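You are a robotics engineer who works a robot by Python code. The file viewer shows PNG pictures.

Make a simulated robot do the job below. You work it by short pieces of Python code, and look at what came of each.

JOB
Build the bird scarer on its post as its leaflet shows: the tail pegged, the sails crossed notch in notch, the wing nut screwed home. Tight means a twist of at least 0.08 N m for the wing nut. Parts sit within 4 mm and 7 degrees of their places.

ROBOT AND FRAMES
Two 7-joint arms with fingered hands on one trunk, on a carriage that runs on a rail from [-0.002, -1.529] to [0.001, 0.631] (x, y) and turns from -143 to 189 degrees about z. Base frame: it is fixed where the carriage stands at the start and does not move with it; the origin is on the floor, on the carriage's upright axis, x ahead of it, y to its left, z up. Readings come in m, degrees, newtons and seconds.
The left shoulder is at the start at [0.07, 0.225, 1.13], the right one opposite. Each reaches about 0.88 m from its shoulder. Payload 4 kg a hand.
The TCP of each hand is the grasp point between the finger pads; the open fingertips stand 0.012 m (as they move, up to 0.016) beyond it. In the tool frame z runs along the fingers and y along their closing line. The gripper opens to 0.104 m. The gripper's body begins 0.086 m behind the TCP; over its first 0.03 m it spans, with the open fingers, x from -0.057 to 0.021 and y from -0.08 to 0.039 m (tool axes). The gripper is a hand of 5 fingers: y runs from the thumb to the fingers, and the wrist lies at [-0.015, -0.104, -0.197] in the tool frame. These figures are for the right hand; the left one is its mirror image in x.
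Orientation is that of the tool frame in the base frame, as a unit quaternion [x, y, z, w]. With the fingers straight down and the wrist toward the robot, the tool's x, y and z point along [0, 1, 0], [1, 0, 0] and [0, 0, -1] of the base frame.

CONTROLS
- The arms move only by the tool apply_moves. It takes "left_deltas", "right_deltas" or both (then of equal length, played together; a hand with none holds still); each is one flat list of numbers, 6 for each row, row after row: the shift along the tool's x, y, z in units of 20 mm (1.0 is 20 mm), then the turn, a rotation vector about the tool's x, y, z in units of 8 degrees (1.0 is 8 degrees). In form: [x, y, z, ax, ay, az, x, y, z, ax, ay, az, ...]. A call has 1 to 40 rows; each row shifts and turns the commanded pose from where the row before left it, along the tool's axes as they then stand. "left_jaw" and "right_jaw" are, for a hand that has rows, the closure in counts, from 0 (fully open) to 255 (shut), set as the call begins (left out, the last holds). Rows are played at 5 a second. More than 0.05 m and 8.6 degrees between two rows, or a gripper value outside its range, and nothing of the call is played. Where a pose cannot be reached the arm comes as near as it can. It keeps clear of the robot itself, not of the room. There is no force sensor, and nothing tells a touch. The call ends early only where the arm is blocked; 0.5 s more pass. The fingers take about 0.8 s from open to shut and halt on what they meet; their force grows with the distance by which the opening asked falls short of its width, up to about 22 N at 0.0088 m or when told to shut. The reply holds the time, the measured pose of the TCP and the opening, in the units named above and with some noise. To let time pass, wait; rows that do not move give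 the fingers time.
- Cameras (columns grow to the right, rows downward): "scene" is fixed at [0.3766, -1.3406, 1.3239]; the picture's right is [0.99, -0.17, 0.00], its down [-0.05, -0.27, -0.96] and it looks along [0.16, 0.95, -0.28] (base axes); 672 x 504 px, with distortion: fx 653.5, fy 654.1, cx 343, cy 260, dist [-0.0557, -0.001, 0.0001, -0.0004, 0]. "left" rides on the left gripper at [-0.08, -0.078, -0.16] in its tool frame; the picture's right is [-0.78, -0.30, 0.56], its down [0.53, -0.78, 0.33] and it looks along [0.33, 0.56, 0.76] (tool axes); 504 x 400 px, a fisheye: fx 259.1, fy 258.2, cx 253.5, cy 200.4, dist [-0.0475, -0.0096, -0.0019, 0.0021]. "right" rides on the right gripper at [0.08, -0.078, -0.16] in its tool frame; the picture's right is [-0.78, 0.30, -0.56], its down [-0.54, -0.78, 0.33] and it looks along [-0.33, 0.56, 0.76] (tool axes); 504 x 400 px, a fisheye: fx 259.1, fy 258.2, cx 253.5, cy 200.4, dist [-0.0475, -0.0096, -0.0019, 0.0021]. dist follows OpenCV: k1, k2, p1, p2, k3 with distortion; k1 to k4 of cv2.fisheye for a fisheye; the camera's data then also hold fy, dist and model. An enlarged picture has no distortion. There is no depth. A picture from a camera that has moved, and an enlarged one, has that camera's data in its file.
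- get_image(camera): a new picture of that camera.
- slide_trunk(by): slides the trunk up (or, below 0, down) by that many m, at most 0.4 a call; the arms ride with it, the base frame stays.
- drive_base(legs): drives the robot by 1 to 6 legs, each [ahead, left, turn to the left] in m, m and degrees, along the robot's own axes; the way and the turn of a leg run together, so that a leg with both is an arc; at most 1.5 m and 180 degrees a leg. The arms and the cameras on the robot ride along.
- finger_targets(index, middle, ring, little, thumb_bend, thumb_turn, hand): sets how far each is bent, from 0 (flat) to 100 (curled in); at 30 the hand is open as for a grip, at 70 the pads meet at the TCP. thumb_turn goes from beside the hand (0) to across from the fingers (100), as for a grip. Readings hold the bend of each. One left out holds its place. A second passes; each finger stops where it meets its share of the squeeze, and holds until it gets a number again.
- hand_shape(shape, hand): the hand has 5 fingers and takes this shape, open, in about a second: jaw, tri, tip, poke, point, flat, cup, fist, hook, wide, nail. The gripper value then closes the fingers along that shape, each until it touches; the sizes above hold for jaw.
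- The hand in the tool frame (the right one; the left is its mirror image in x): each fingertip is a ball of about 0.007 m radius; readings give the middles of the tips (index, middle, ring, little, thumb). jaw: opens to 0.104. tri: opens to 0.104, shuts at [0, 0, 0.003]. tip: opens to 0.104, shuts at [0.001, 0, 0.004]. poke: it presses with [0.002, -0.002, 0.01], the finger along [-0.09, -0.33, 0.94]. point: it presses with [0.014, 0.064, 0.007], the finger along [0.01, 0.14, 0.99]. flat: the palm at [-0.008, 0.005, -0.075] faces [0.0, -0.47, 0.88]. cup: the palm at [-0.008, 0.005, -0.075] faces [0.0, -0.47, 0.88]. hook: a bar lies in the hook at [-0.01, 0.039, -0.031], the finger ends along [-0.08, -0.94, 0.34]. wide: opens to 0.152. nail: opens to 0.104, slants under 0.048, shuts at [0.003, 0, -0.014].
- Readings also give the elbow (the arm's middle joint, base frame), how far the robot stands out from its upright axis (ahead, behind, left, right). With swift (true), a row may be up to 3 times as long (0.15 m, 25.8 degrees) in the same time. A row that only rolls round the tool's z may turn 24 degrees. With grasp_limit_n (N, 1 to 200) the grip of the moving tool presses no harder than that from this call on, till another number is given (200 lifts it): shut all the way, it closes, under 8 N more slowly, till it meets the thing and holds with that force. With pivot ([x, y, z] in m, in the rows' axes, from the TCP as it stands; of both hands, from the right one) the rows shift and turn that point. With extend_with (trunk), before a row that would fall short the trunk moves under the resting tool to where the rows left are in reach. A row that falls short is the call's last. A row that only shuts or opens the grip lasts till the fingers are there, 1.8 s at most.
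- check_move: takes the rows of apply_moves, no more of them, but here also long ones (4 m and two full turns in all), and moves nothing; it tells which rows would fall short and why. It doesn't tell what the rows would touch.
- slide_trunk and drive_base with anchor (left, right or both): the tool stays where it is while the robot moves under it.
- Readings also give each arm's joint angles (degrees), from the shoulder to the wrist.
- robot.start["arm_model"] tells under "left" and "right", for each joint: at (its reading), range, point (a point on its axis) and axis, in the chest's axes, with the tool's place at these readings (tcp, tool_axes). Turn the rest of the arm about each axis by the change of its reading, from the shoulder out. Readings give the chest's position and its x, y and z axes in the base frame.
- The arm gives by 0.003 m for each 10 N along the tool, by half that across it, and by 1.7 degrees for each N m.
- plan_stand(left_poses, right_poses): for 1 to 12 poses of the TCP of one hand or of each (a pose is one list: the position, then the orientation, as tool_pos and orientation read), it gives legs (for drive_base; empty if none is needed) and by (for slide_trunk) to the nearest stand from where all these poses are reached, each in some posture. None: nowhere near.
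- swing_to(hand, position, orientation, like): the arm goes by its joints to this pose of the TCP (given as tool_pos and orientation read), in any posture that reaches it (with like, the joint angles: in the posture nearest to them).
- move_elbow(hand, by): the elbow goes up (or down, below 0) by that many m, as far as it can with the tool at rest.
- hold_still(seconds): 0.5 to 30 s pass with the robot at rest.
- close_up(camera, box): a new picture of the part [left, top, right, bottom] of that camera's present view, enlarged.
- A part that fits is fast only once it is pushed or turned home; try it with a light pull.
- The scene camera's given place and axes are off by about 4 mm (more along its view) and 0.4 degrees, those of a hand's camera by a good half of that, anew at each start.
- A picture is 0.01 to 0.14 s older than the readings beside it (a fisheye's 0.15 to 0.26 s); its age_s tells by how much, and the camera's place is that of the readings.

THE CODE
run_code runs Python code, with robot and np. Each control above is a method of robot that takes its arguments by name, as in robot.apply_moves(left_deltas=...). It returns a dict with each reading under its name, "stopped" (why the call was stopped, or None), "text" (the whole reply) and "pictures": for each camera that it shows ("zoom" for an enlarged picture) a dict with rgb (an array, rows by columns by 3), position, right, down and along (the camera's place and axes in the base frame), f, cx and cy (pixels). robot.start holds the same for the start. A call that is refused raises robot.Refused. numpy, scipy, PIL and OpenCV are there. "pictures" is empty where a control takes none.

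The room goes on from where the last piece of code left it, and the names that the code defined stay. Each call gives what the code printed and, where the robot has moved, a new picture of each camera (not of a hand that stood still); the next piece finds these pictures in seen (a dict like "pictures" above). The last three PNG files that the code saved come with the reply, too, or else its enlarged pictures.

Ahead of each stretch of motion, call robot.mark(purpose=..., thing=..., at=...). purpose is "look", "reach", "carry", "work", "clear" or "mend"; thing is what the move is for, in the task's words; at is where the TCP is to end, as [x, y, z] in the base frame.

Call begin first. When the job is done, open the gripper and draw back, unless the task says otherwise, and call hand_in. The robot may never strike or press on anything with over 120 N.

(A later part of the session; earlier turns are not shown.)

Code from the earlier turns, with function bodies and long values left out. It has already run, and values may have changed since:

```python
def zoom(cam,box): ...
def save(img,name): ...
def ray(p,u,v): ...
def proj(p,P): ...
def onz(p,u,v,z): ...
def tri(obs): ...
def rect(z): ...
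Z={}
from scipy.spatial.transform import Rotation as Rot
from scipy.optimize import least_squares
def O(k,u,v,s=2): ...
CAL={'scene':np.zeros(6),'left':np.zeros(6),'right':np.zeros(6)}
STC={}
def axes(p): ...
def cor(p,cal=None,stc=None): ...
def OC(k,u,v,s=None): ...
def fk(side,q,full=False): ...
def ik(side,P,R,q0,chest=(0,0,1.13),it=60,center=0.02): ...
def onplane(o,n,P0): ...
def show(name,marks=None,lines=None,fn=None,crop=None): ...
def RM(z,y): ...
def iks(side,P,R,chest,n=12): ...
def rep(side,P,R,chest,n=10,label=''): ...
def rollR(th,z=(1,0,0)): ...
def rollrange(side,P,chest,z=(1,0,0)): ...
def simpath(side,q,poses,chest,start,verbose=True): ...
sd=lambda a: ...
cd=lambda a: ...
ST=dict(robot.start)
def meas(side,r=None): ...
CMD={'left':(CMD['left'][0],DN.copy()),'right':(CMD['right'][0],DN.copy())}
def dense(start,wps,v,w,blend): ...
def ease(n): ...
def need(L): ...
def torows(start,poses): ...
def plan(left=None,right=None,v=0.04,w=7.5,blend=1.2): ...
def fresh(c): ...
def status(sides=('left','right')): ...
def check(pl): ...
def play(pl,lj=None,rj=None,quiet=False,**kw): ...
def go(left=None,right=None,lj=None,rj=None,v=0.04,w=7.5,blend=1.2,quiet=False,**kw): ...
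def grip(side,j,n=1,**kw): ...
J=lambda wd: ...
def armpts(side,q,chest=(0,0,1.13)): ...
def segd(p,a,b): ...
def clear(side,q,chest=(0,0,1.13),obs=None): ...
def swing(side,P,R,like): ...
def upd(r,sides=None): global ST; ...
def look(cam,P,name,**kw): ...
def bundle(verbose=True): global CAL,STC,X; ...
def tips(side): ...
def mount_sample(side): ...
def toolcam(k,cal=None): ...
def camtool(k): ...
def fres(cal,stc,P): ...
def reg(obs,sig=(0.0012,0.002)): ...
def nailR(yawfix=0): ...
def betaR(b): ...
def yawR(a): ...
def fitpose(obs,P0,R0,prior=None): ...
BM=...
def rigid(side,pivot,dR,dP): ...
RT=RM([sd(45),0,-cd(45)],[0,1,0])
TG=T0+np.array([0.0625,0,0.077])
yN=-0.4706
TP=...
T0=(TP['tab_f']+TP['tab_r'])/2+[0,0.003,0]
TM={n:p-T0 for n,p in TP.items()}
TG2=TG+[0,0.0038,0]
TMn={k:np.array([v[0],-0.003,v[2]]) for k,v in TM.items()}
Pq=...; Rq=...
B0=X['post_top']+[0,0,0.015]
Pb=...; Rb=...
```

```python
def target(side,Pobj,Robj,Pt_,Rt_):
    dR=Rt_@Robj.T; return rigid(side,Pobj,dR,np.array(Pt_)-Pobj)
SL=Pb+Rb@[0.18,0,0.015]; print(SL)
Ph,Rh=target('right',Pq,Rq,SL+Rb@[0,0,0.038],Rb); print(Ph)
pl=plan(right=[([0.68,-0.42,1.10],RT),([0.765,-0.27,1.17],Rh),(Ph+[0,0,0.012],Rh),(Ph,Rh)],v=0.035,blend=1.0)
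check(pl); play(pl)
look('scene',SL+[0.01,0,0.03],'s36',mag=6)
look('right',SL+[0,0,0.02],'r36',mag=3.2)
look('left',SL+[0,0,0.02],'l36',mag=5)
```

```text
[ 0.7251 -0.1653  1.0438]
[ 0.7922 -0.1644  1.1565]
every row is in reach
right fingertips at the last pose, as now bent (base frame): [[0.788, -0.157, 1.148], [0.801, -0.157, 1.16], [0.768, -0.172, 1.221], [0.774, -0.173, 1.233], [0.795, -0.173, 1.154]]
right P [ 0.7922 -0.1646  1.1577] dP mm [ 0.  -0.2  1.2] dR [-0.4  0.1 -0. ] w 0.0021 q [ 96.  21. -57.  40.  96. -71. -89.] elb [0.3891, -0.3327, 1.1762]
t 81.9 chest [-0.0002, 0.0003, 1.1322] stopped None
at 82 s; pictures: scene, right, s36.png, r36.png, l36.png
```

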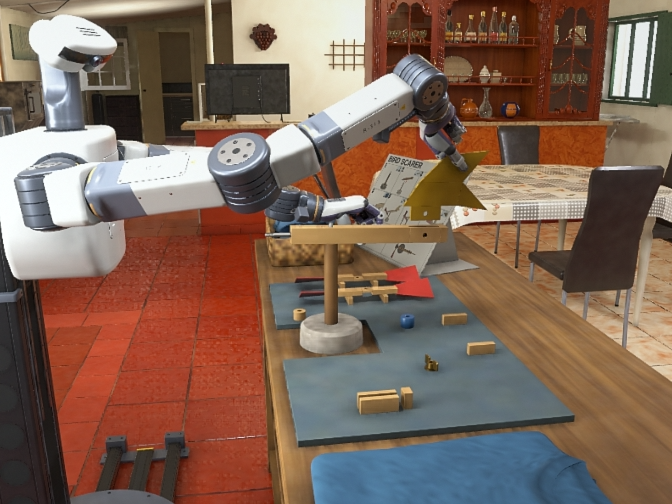

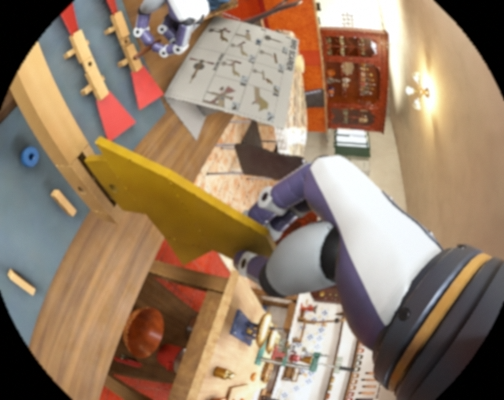

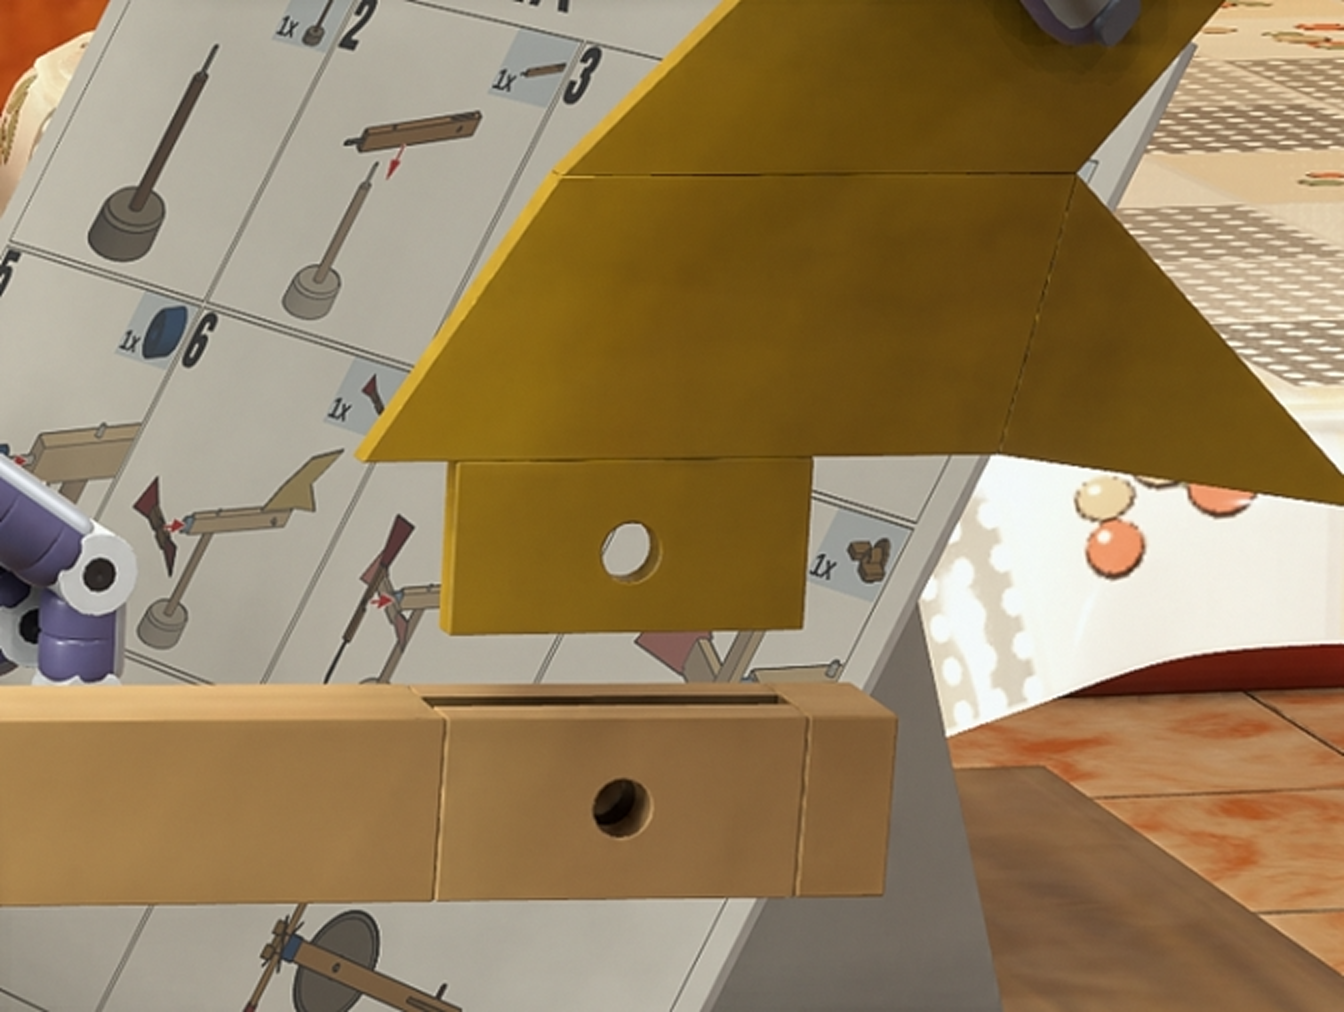

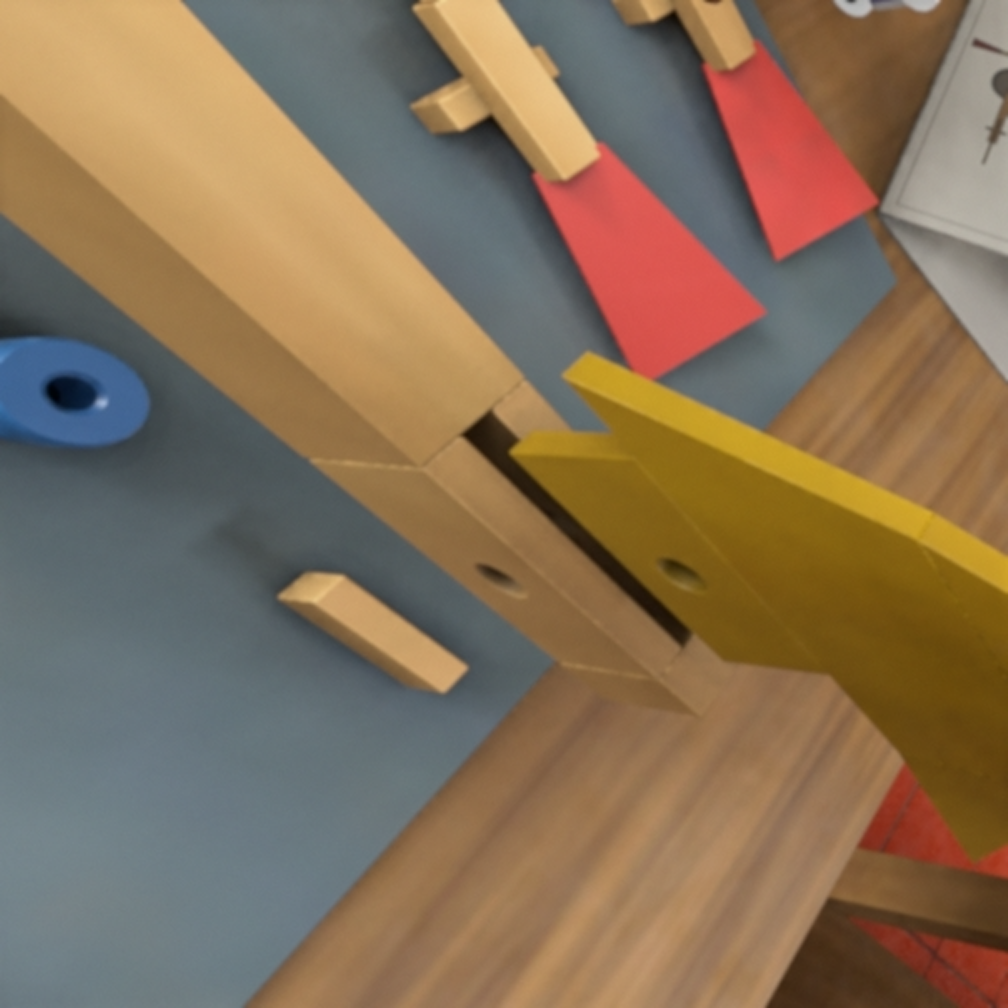

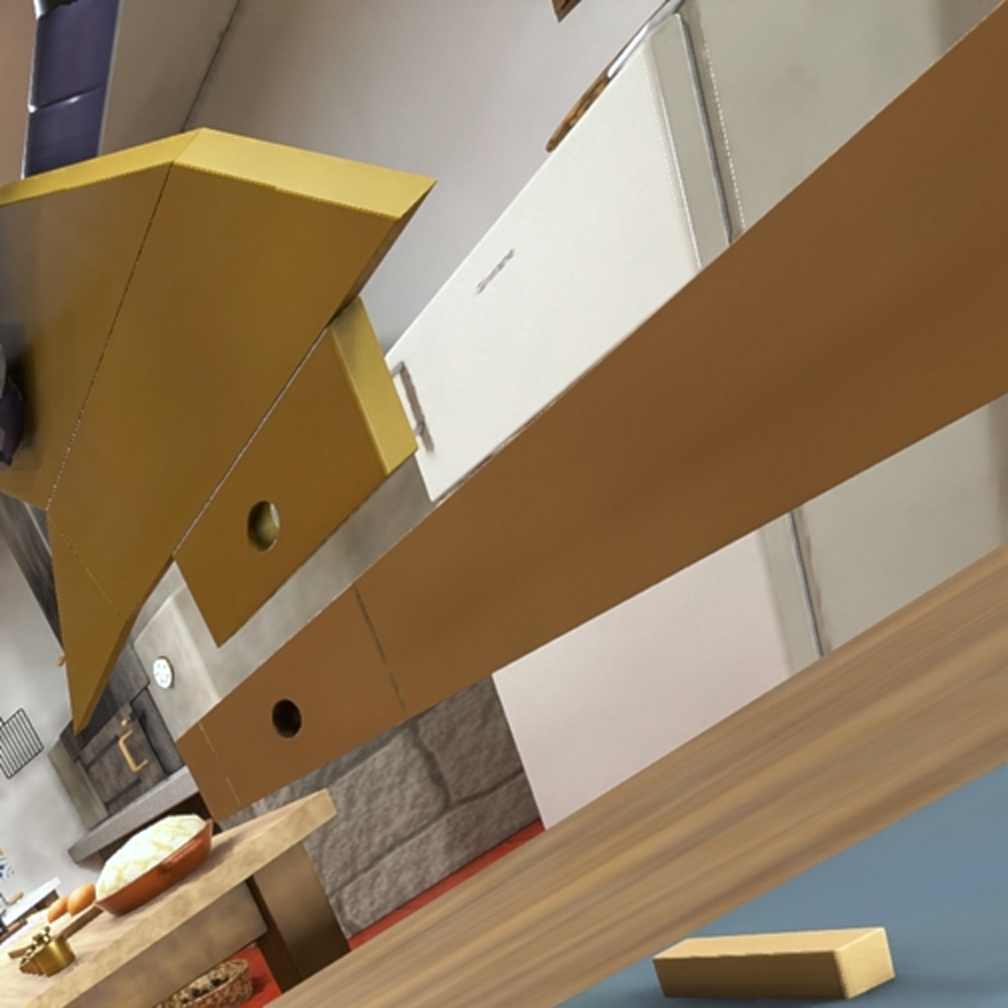

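```python
def joint(bodies,fixed=(),sig=(0.0012,0.002)):
    """bodies: list of (obs,P0,R0,prior); fixed: (key,u,v,P). Fits poses and stance corrections together."""
    keys={o[0] for b in bodies for o in b[0]}|{o[0] for o in fixed}
    sts=sorted({Z[k]['st'] for k in keys if Z[k]['cam']!='scene'}); nb=len(bodies)
    def un(x): return [(b[1]+x[6*i:6*i+3],Rot.from_rotvec(x[6*i+3:6*i+6]).as_matrix()@b[2]) for i,b in enumerate(bodies)],{s:x[6*nb+6*i:6*nb+6*i+6] for i,s in enumerate(sts)}
    def res(x,rep=False):
        ps,stc=un(x); C={k:cor(Z[k],CAL,stc) for k in keys}; r=[]
        for i,(b,(P,R)) in enumerate(zip(bodies,ps)):
            for k,u,v,l in b[0]:
                e=(proj(C[k],P+R@np.array(l))[0]+.5)*2-.5-[u,v]; r+=list(e/1.5)
                if rep and np.hypot(*e)>3.5: print('   res',i,k,(u,v),e.round(1))
            if b[3] is not None: r+=list(x[6*i:6*i+6]/np.array(b[3]))
        for k,u,v,P in fixed:
            e=(proj(C[k],np.array(P))[0]+.5)*2-.5-[u,v]; r+=list(e/2.5)
            if rep and np.hypot(*e)>4: print('   res fixed',k,(u,v),e.round(1))
        for s in sts: r+=list(stc[s][:3]/sig[0])+list(stc[s][3:]/sig[1])
        return np.array(r)
    s=least_squares(res,np.zeros(6*nb+6*len(sts)),x_scale=0.001,loss='soft_l1',f_scale=2); ps,stc=un(s.x); STC.update(stc); res(s.x,True)
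    for P,R in ps: print('pose',P,Rot.from_matrix(R).as_rotvec(degrees=True).round(2))
    for k in sts: print('  ',k,(stc[k][:3]*1000).round(1),np.degrees(stc[k][3:]).round(2))
    return ps
F=lambda l:(l[0],-l[1],l[2])
BPRI=[.0005]*3+[.02,.1,.3]
bobs=[('s36',896,715,BM['ent']),('s36',882,894,BM['enb']),('s36',622,808,BM['side']),('s36',445,718,BM['s0t']),('s36',435,901,BM['s0b']),('s36',808,716,BM['s1t']),('s36',796,896,BM['s1b']),
 ('r36',423,467,BM['s0t']),('r36',311,459,BM['s0b']),('r36',525,381,F(BM['s0t'])),('r36',502,580,BM['side']),('r36',560,663,BM['s1b']),('r36',659,677,BM['s1t']),('r36',700,717,BM['ent']),
 ('l36',287,718,BM['sidef']),('l36',355,582,F(BM['s0t'])),('l36',405,721,F(BM['s0b'])),('l36',174,741,BM['eft']),('l36',215,823,BM['efb'])]
tobs=[('s36',368,462,TMn['nose']),('s36',562,176,TMn['k']),('s36',1077,173,TMn['notch']),('s36',1002,454,TMn['b']),('s36',458,461,TMn['tab_f']),('s36',812,457,TMn['tab_r']),('s36',451,635,TMn['tab_fb']),('s36',803,628,TMn['tab_rb']),('s36',631,552,TMn['hole']),
 ('r36',562,376,TMn['nose']),('r36',589,351,F(TMn['nose'])),('r36',509,453,TMn['tab_fb']),('r36',532,432,F(TMn['tab_fb'])),('r36',681,574,TMn['hole']),('r36',723,660,TMn['tab_rb']),('r36',831,676,TMn['tab_r']),('r36',919,540,TMn['k']),('r36',975,861,TMn['low']),
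 ('l36',401,219,F(TMn['nose'])),('l36',437,181,TMn['nose']),('l36',388,475,F(TMn['tab_fb'])),('l36',417,450,TMn['tab_fb']),('l36',219,647,F(TMn['tab_rb'])),('l36',263,526,F(TMn['hole'])),('l36',173,162,F(TMn['k'])),('l36',48,510,F(TMn['notch']))]
(Pb,Rb),(Pq,Rq)=joint([(bobs,B0,np.eye(3),BPRI),(tobs,SL+[0,0,0.038],Rb,None)],[('r36',76,392,X['spacer']),('r36',767,314,X['sB_t2']),('r36',879,206,X['sA_t2'])])
print('tail in beam frame',Rb.T@(Pq-Pb),Rot.from_matrix(Rb.T@Rq).as_rotvec(degrees=True))
for n in ('tab_fb','tab_rb'): print(n,Rb.T@(Pq+Rq@(TMn[n]+[0,0.003,0])-Pb))
print('slot',[Rb.T@(onplane(OC('r36',u_,v_),Rb[:,2],Pb+Rb@[0,0,.015])-Pb) for u_,v_ in ((462,434),(492,409),(682,647))])
```

```text
res 0 s36 (896, 715) [ 3.6 -1.3]
   res 0 r36 (311, 459) [-4.  -1.6]
   res 0 r36 (525, 381) [ 2.3 -3.1]
   res 0 l36 (405, 721) [ 3.4 -1.2]
   res 1 s36 (368, 462) [-5.6  0.7]
   res 1 s36 (1002, 454) [-4.2  0.6]
   res 1 s36 (451, 635) [ 0.2 -3.6]
   res 1 r36 (509, 453) [3.3 1.7]
   res 1 r36 (532, 432) [ 5.5 -0.9]
   res 1 r36 (831, 676) [-3.3 -1.5]
   res 1 r36 (975, 861) [-3.8  1.2]
   res 1 l36 (437, 181) [ 4.2 -0.7]
   res 1 l36 (417, 450) [ 2.4 -4.7]
pose [ 0.5446 -0.1699  1.0348] [0.89 1.86 1.16]
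pose [ 0.7268 -0.1687  1.0837] [-0.67  1.54  1.43]
   left31 [ 0.1 -0.3  0.1] [-0.22 -0.03 -0.08]
   right30 [ 0.2  1.8 -1.2] [ 0.04 -0.03  0.11]
tail in beam frame [ 0.1806 -0.0017  0.0548] [-1.5617 -0.3021  0.2457]
tab_fb [ 0.1519 -0.0026  0.0274]
tab_rb [ 0.2102 -0.0023  0.0277]
slot [array([ 0.1501, -0.0034,  0.015 ]), array([0.1502, 0.0034, 0.015 ]), array([ 0.2094, -0.0038,  0.015 ])]
at 82 s; pictures: none, as the robot has not moved
```

```python
Rgoal=Rb@Rot.from_rotvec([-0.3,0,0],degrees=True).as_matrix()
tabc=Pq+Rq@[0.0003,0,-0.0272]
go(right=[target('right',tabc,Rq,Pb+Rb@[0.18,0,0.017],Rgoal)],v=0.006)
look('scene',SL+[0.01,0,0.03],'s37',mag=6)
look('right',SL+[0,0,0.01],'r37',mag=4.5)
look('left',SL+[0,0,0.0],'l37',mag=8)
```

```text
right P [ 0.7908 -0.1628  1.1469] dP mm [-0.5  1.6  1.3] dR [-0.1  0.   0.2] w 0.0021 q [ 94.  22. -56.  42.  97. -70. -88.] elb [0.3862, -0.3379, 1.168]
t 82.7 chest [-0.0001, 0.0004, 1.1322] stopped None
at 83 s; pictures: scene, right, s37.png, r37.png, l37.png
```

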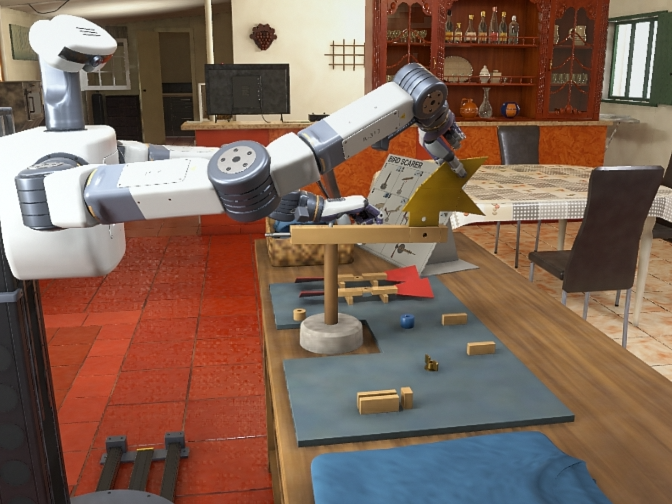

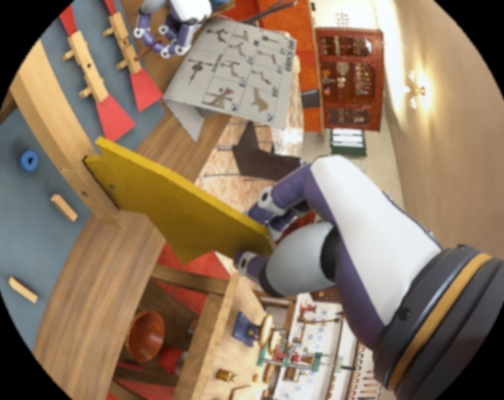

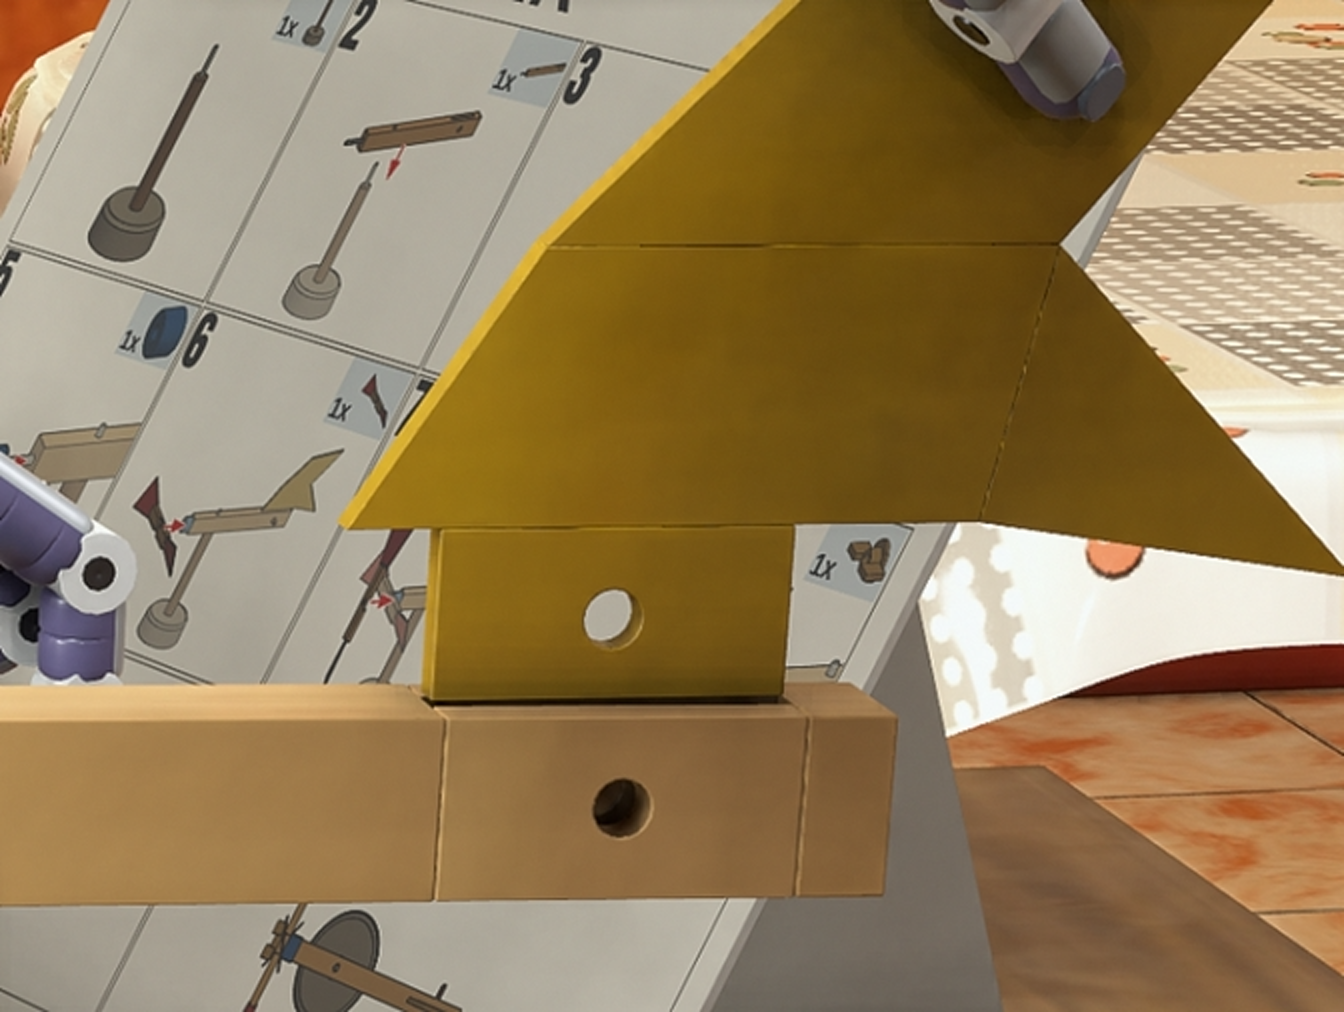

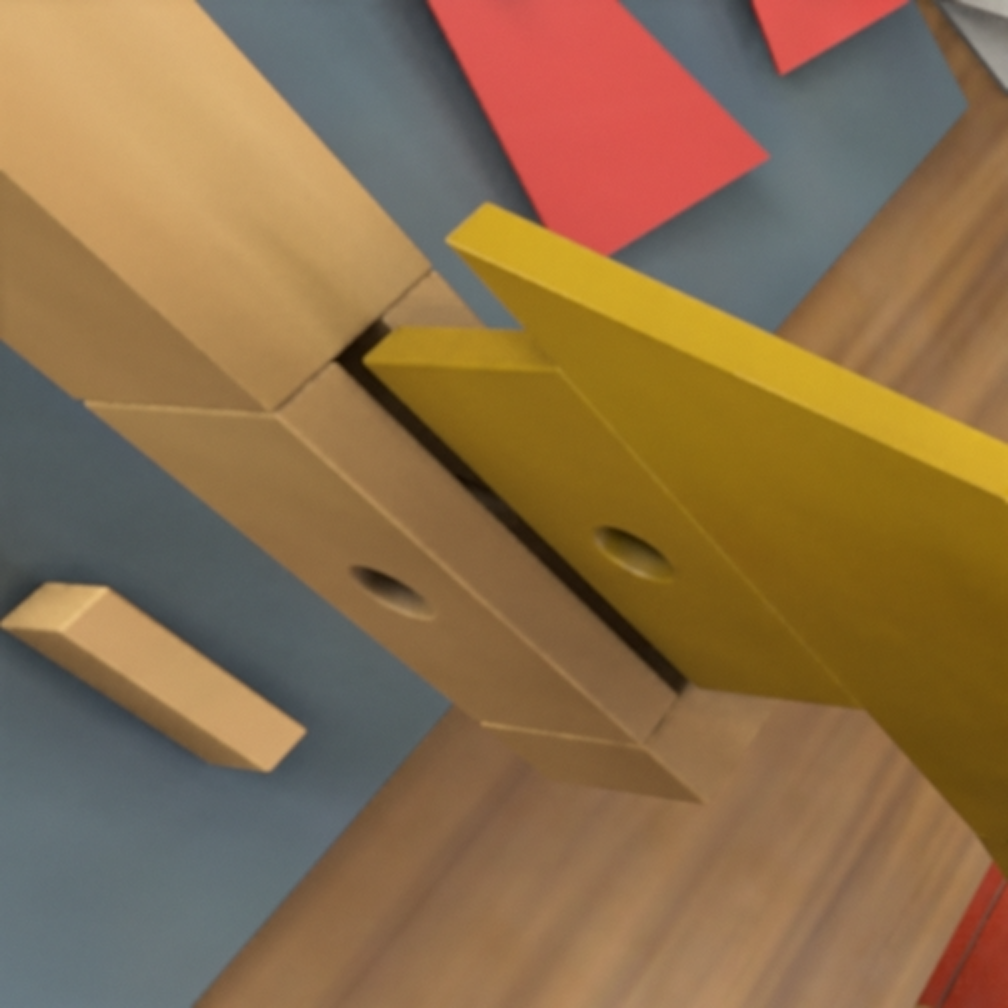

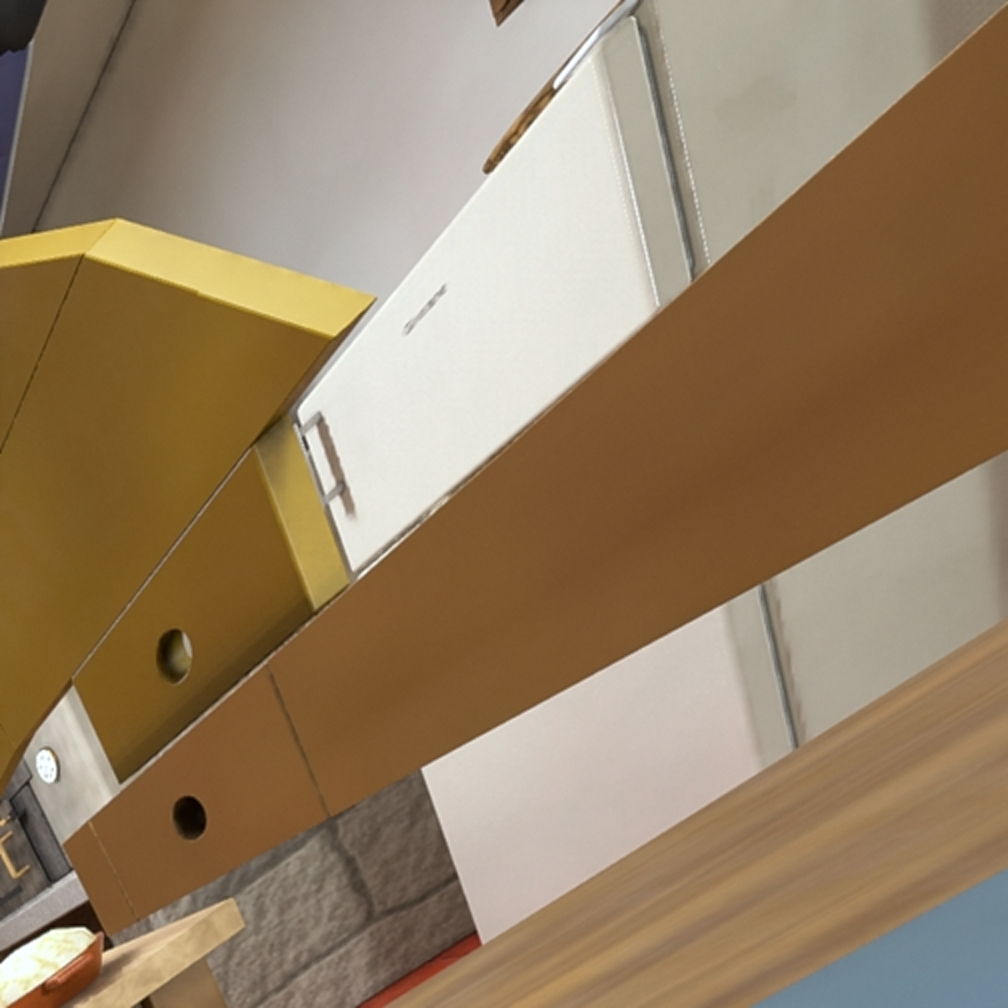

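```python
bobs=[('s37',)+o[1:] for o in bobs if o[0]=='s36']+[('r37',275,411,BM['s0t']),('r37',85,402,BM['s0b']),('r37',432,270,F(BM['s0t'])),('r37',394,592,BM['side']),('r37',481,722,BM['s1b']),('r37',642,745,BM['s1t']),('r37',708,803,BM['ent']),
 ('l37',190,818,BM['sidef']),('l37',268,661,F(BM['s0t'])),('l37',328,818,F(BM['s0b'])),('l37',63,843,BM['eft'])]
tobs=[('s37',351,528,TMn['nose']),('s37',546,246,TMn['k']),('s37',1059,244,TMn['notch']),('s37',984,522,TMn['b']),('s37',441,528,TMn['tab_f']),('s37',795,525,TMn['tab_r']),('s37',434,699,TMn['tab_fb']),('s37',783,696,TMn['tab_rb']),('s37',614,618,TMn['hole']),
 ('r37',444,240,TMn['nose']),('r37',487,202,F(TMn['nose'])),('r37',362,360,TMn['tab_fb']),('r37',397,326,F(TMn['tab_fb'])),('r37',634,554,TMn['hole']),('r37',691,686,TMn['tab_rb']),('r37',864,708,TMn['tab_r']),
 ('l37',334,337,F(TMn['nose'])),('l37',377,296,TMn['nose']),('l37',314,611,F(TMn['tab_fb'])),('l37',120,783,F(TMn['tab_rb'])),('l37',174,656,F(TMn['hole'])),('l37',84,255,F(TMn['k']))]
(Pb,Rb),(Pq,Rq)=joint([(bobs,B0,np.eye(3),BPRI),(tobs,SL+[0,0,0.03],Rb,None)],[('r37',769,157,X['sB_t2'])])
print('tail in beam frame',Rb.T@(Pq-Pb),Rot.from_matrix(Rb.T@Rq).as_rotvec(degrees=True))
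inb=lambda p:Rb.T@(p-Pb)
print('tab',[inb(tri([OC('r37',*a),OC('s37',*b)])[0]) for a,b in (((362,360),(434,699)),((691,686),(783,696)),((397,326),(422,692)))])
print('slot',[inb(onplane(OC('r37',u_,v_),Rb[:,2],Pb+Rb@[0,0,.015])) for u_,v_ in ((337,360),(381,317),(682,692))])
print('slot scene',[inb(onplane(OC('s37',u_,v_),Rb[:,2],Pb+Rb@[0,0,.015])) for u_,v_ in ((434,706),(783,703))])
```

```text
res 0 s37 (435, 901) [-2.2  3. ]
   res 0 r37 (275, 411) [1.5 3.9]
   res 0 r37 (432, 270) [ 5.9 -1.9]
   res 0 r37 (708, 803) [3.3 2. ]
   res 1 s37 (351, 528) [-3.7 -0.3]
   res 1 s37 (984, 522) [-3.7  0.3]
   res 1 s37 (434, 699) [ 0.3 -3.9]
   res 1 s37 (783, 696) [ 2.2 -4.5]
   res 1 r37 (397, 326) [ 5.1 -0.9]
   res 1 r37 (634, 554) [-4.9 -1.5]
   res 1 r37 (864, 708) [-10.   -1.1]
   res 1 l37 (377, 296) [ 4.2 -0.7]
pose [ 0.5444 -0.1699  1.0341] [0.55 1.75 1.25]
pose [ 0.7255 -0.1658  1.0725] [0.27 1.85 1.27]
   left33 [ 0.5 -0.2  0.9] [-0.18  0.   -0.14]
   right32 [ 0.3  0.  -2.1] [-0.04  0.18 -0.1 ]
tail in beam frame [0.1798 0.0006 0.044 ] [-0.2801  0.1035  0.0188]
tab [array([ 0.1511, -0.0022,  0.0161]), array([ 0.2092, -0.0022,  0.0159]), array([0.1509, 0.0034, 0.0159])]
slot [array([ 0.15  , -0.0035,  0.015 ]), array([0.1498, 0.0033, 0.015 ]), array([ 0.2097, -0.0032,  0.015 ])]
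slot scene [array([ 0.1511, -0.0025,  0.015 ]), array([ 0.2087, -0.0034,  0.015 ])]
at 83 s; pictures: none, as the robot has not moved
```

```python
P0,R0=CMD['right']; P0=P0+Rb@[0,-0.0006,0]
go(right=[(P0,R0),(P0+Rb@[0,0,-0.0042],R0)],v=0.002,blend=0.2)
look('scene',SL+[0.01,0,0.03],'s38',mag=6)
```

```text
right P [ 0.7928 -0.1634  1.1421] dP mm [1.6 1.5 0.7] dR [-0.1  0.   0.2] w 0.0021 q [ 94.  22. -56.  42.  97. -70. -89.] elb [0.3892, -0.34, 1.1607]
t 83.8 chest [-0.0002, 0.0005, 1.1322] stopped None
at 84 s; pictures: scene, right, s38.png
```

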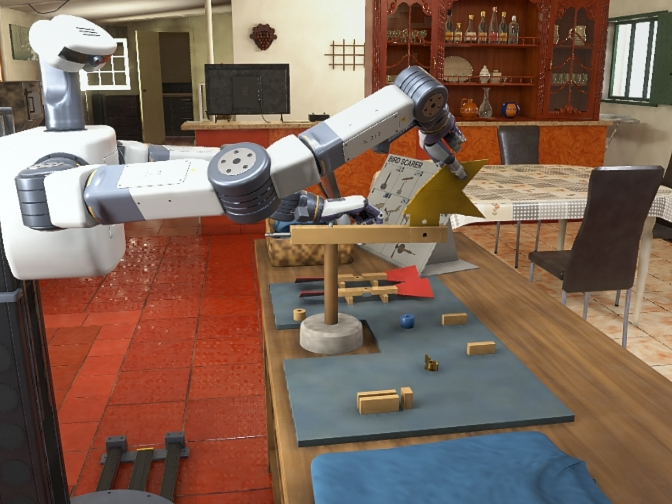

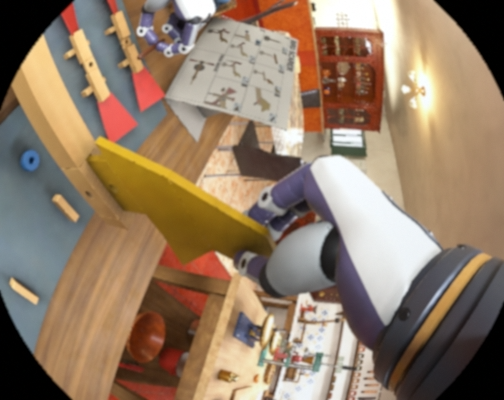

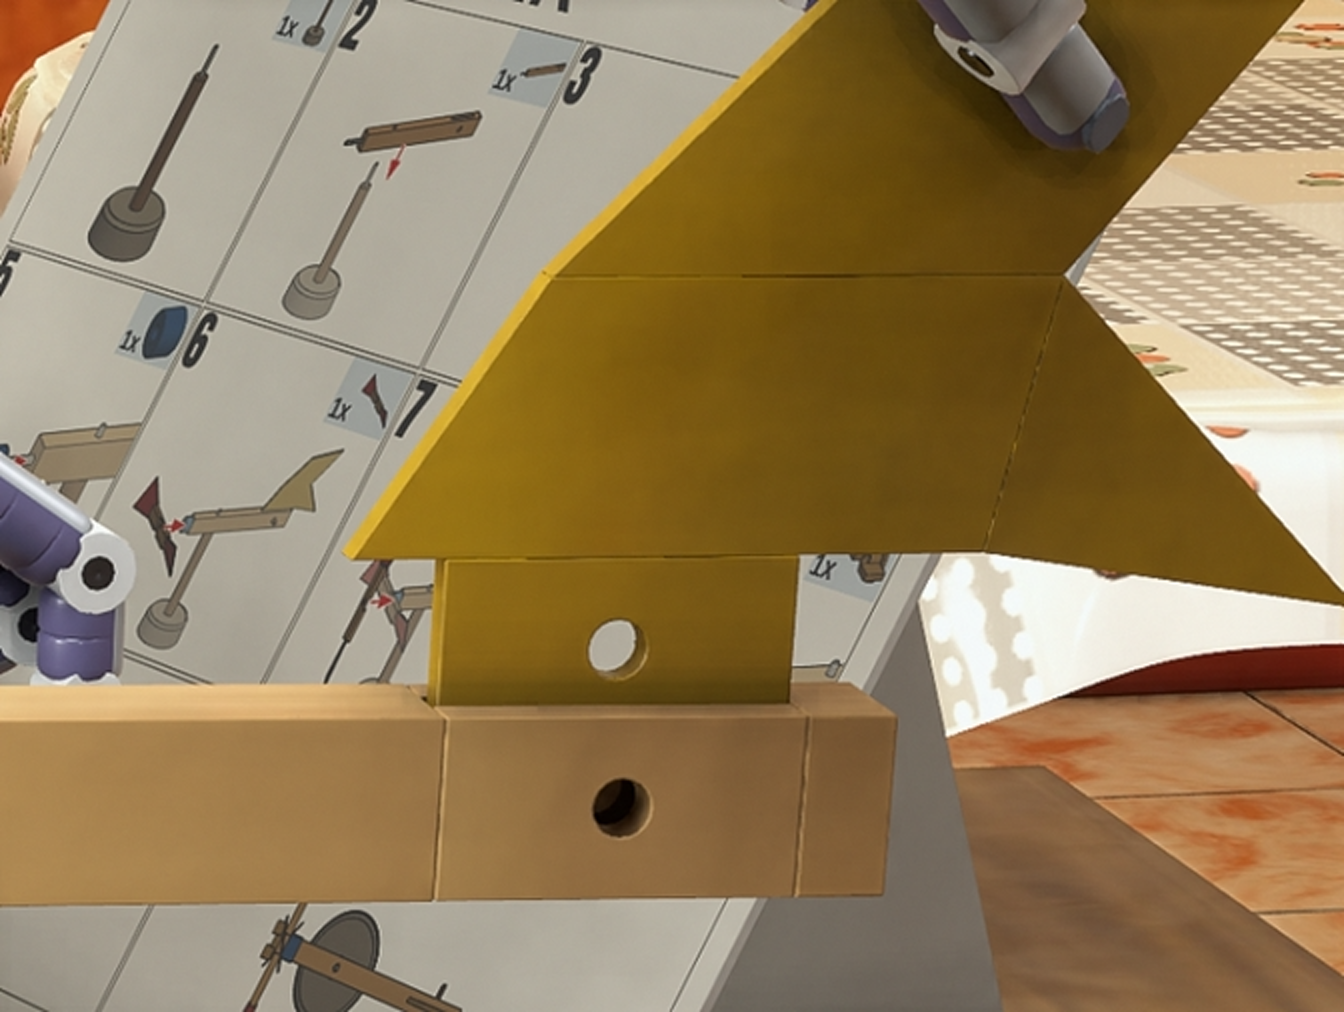

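```python
P0,R0=CMD['right']
go(right=[(P0+Rb@[-0.0006,0,-0.008],R0),(P0+Rb@[-0.0006,0,-0.0241],R0)],v=0.006,blend=0.5)
look('scene',SL+[0.01,0,0.03],'s39',mag=6)
look('left',CMD['left'][0]+CMD['left'][1]@[-0.015,0,-0.01],'l39',mag=4.5)
look('scene',CMD['left'][0]+[0,-0.02,0.0],'s39b',mag=8)
```

```text
right P [ 0.7896 -0.1653  1.1184] dP mm [-0.3 -0.6  1.1] dR [-0.1  0.   0.2] w 0.0021 q [ 90.  24. -56.  46.  96. -68. -88.] elb [0.3857, -0.3476, 1.1446]
t 85.3 chest [-0.0, 0.0003, 1.1322] stopped None
at 85 s; pictures: scene, right, s39.png, l39.png, s39b.png
```

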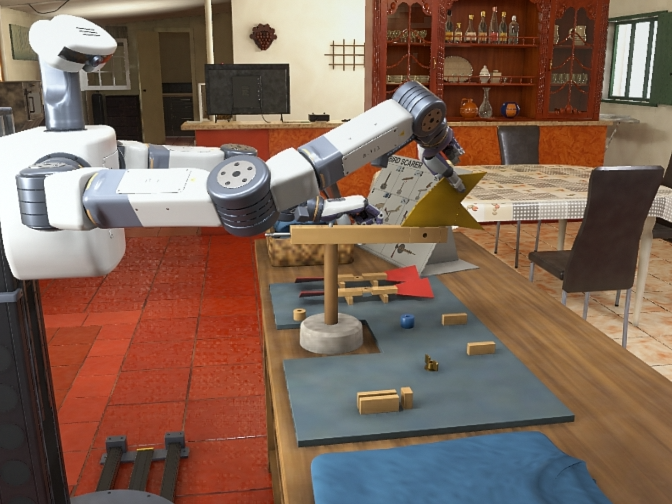

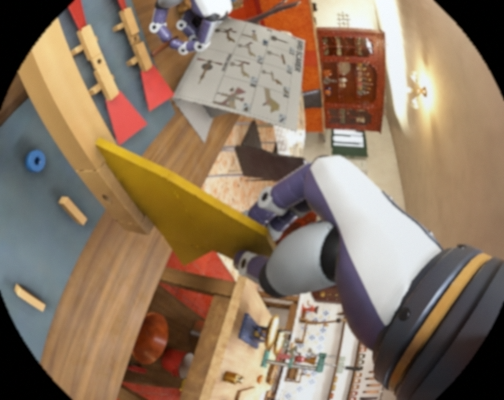

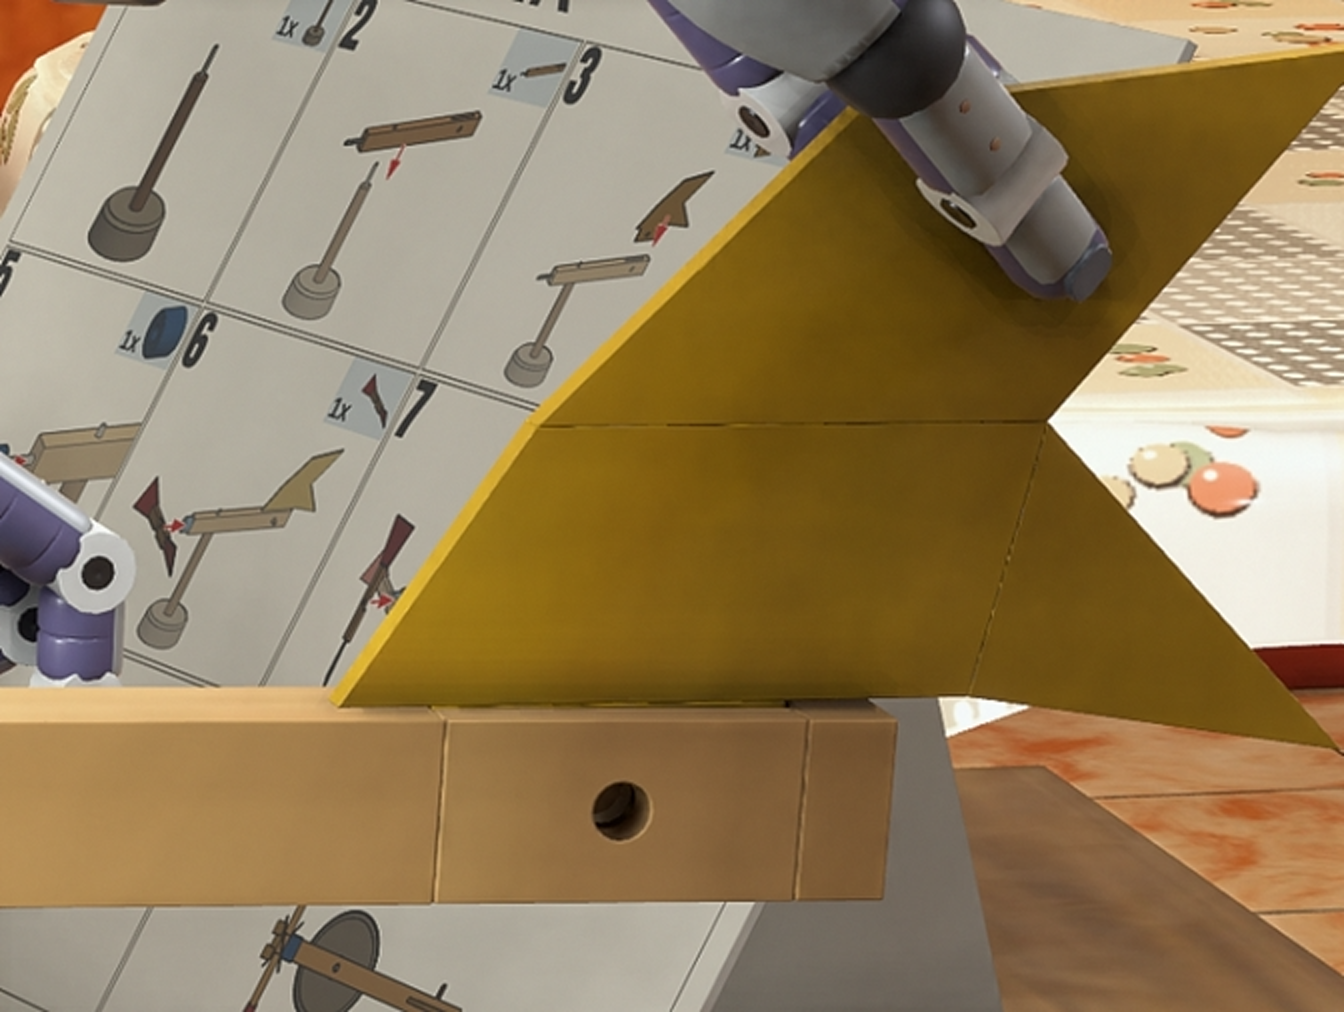

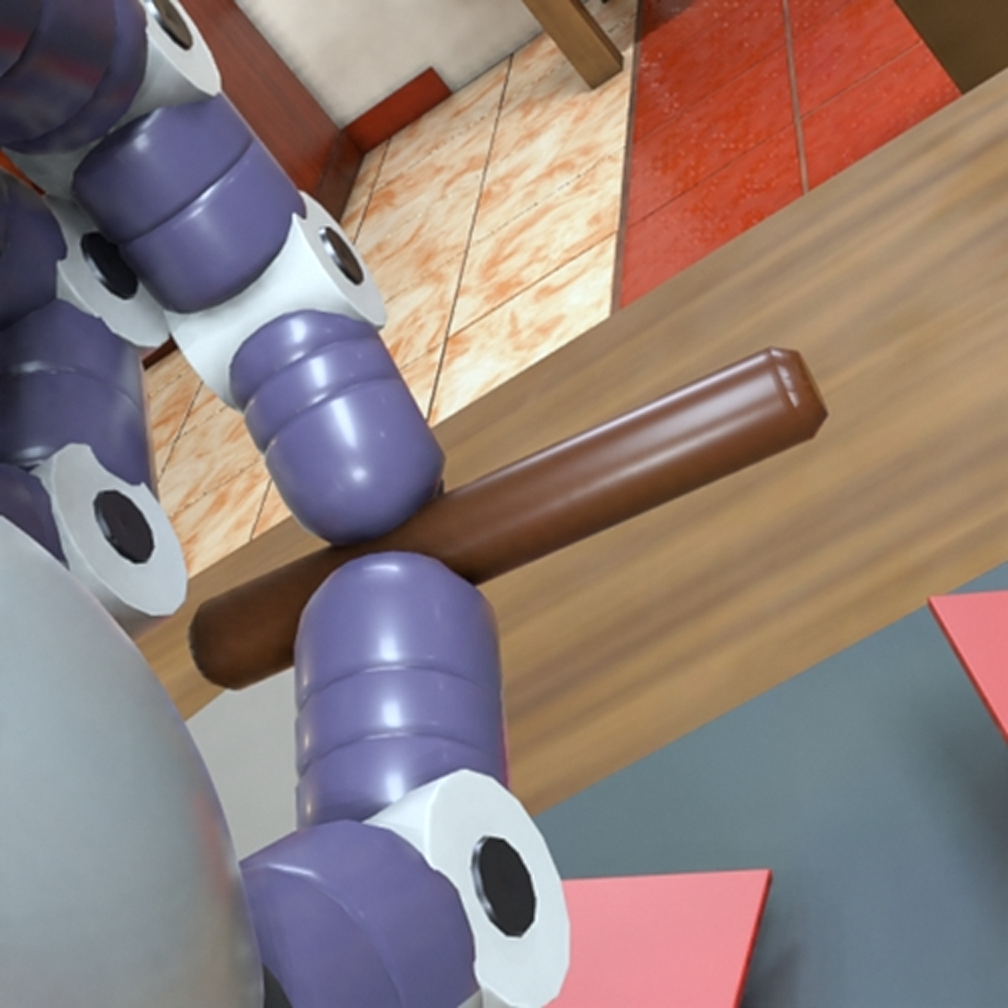

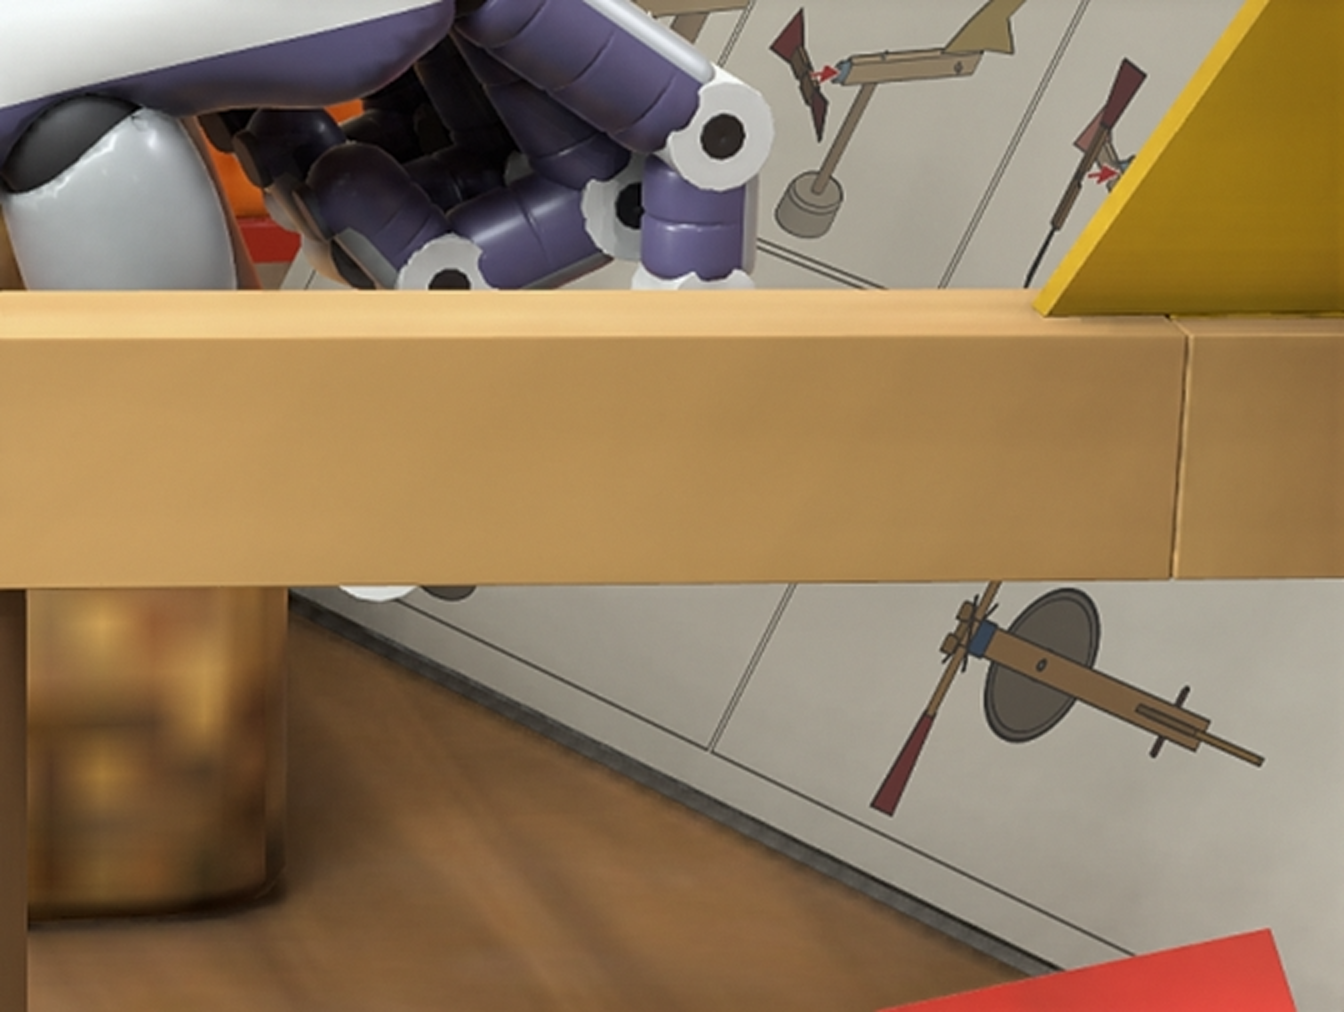

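```python
def samepose(k,k0):
    for a in ('position','right','down','along','st'): Z[k][a]=Z[k0][a]
samepose('l39','l37')
A,ea=tri([OC('l39',811,383),OC('s31a',1302,800)]); B,eb=tri([OC('l39',206,650),OC('s31a',1216,686)])
Pt,Rt=camtool('l39'); print(A,ea,B,eb,np.linalg.norm(A-B))
a_,b_=Rt.T@(A-Pt),Rt.T@(B-Pt); print(a_,b_,(a_-b_)/np.linalg.norm(a_-b_), Pt-CMD['left'][0])
look('right',(A+B)/2,'r39',mag=7,marks=[A,B])
look('right',SL+[0,0,-0.01],'r39b',mag=4.5)
```

```text
[0.6732 0.0087 0.9708] [0.0004 0.0004] [0.6683 0.063  0.9797] [0. 0.] 0.05524228452915394
[-0.0403 -0.0042 -0.0058] [ 0.014  -0.0019 -0.0159] [-0.9825 -0.0413  0.1819] [-0.     -0.001  -0.0013]
at 85 s; pictures: r39.png, r39b.png
```

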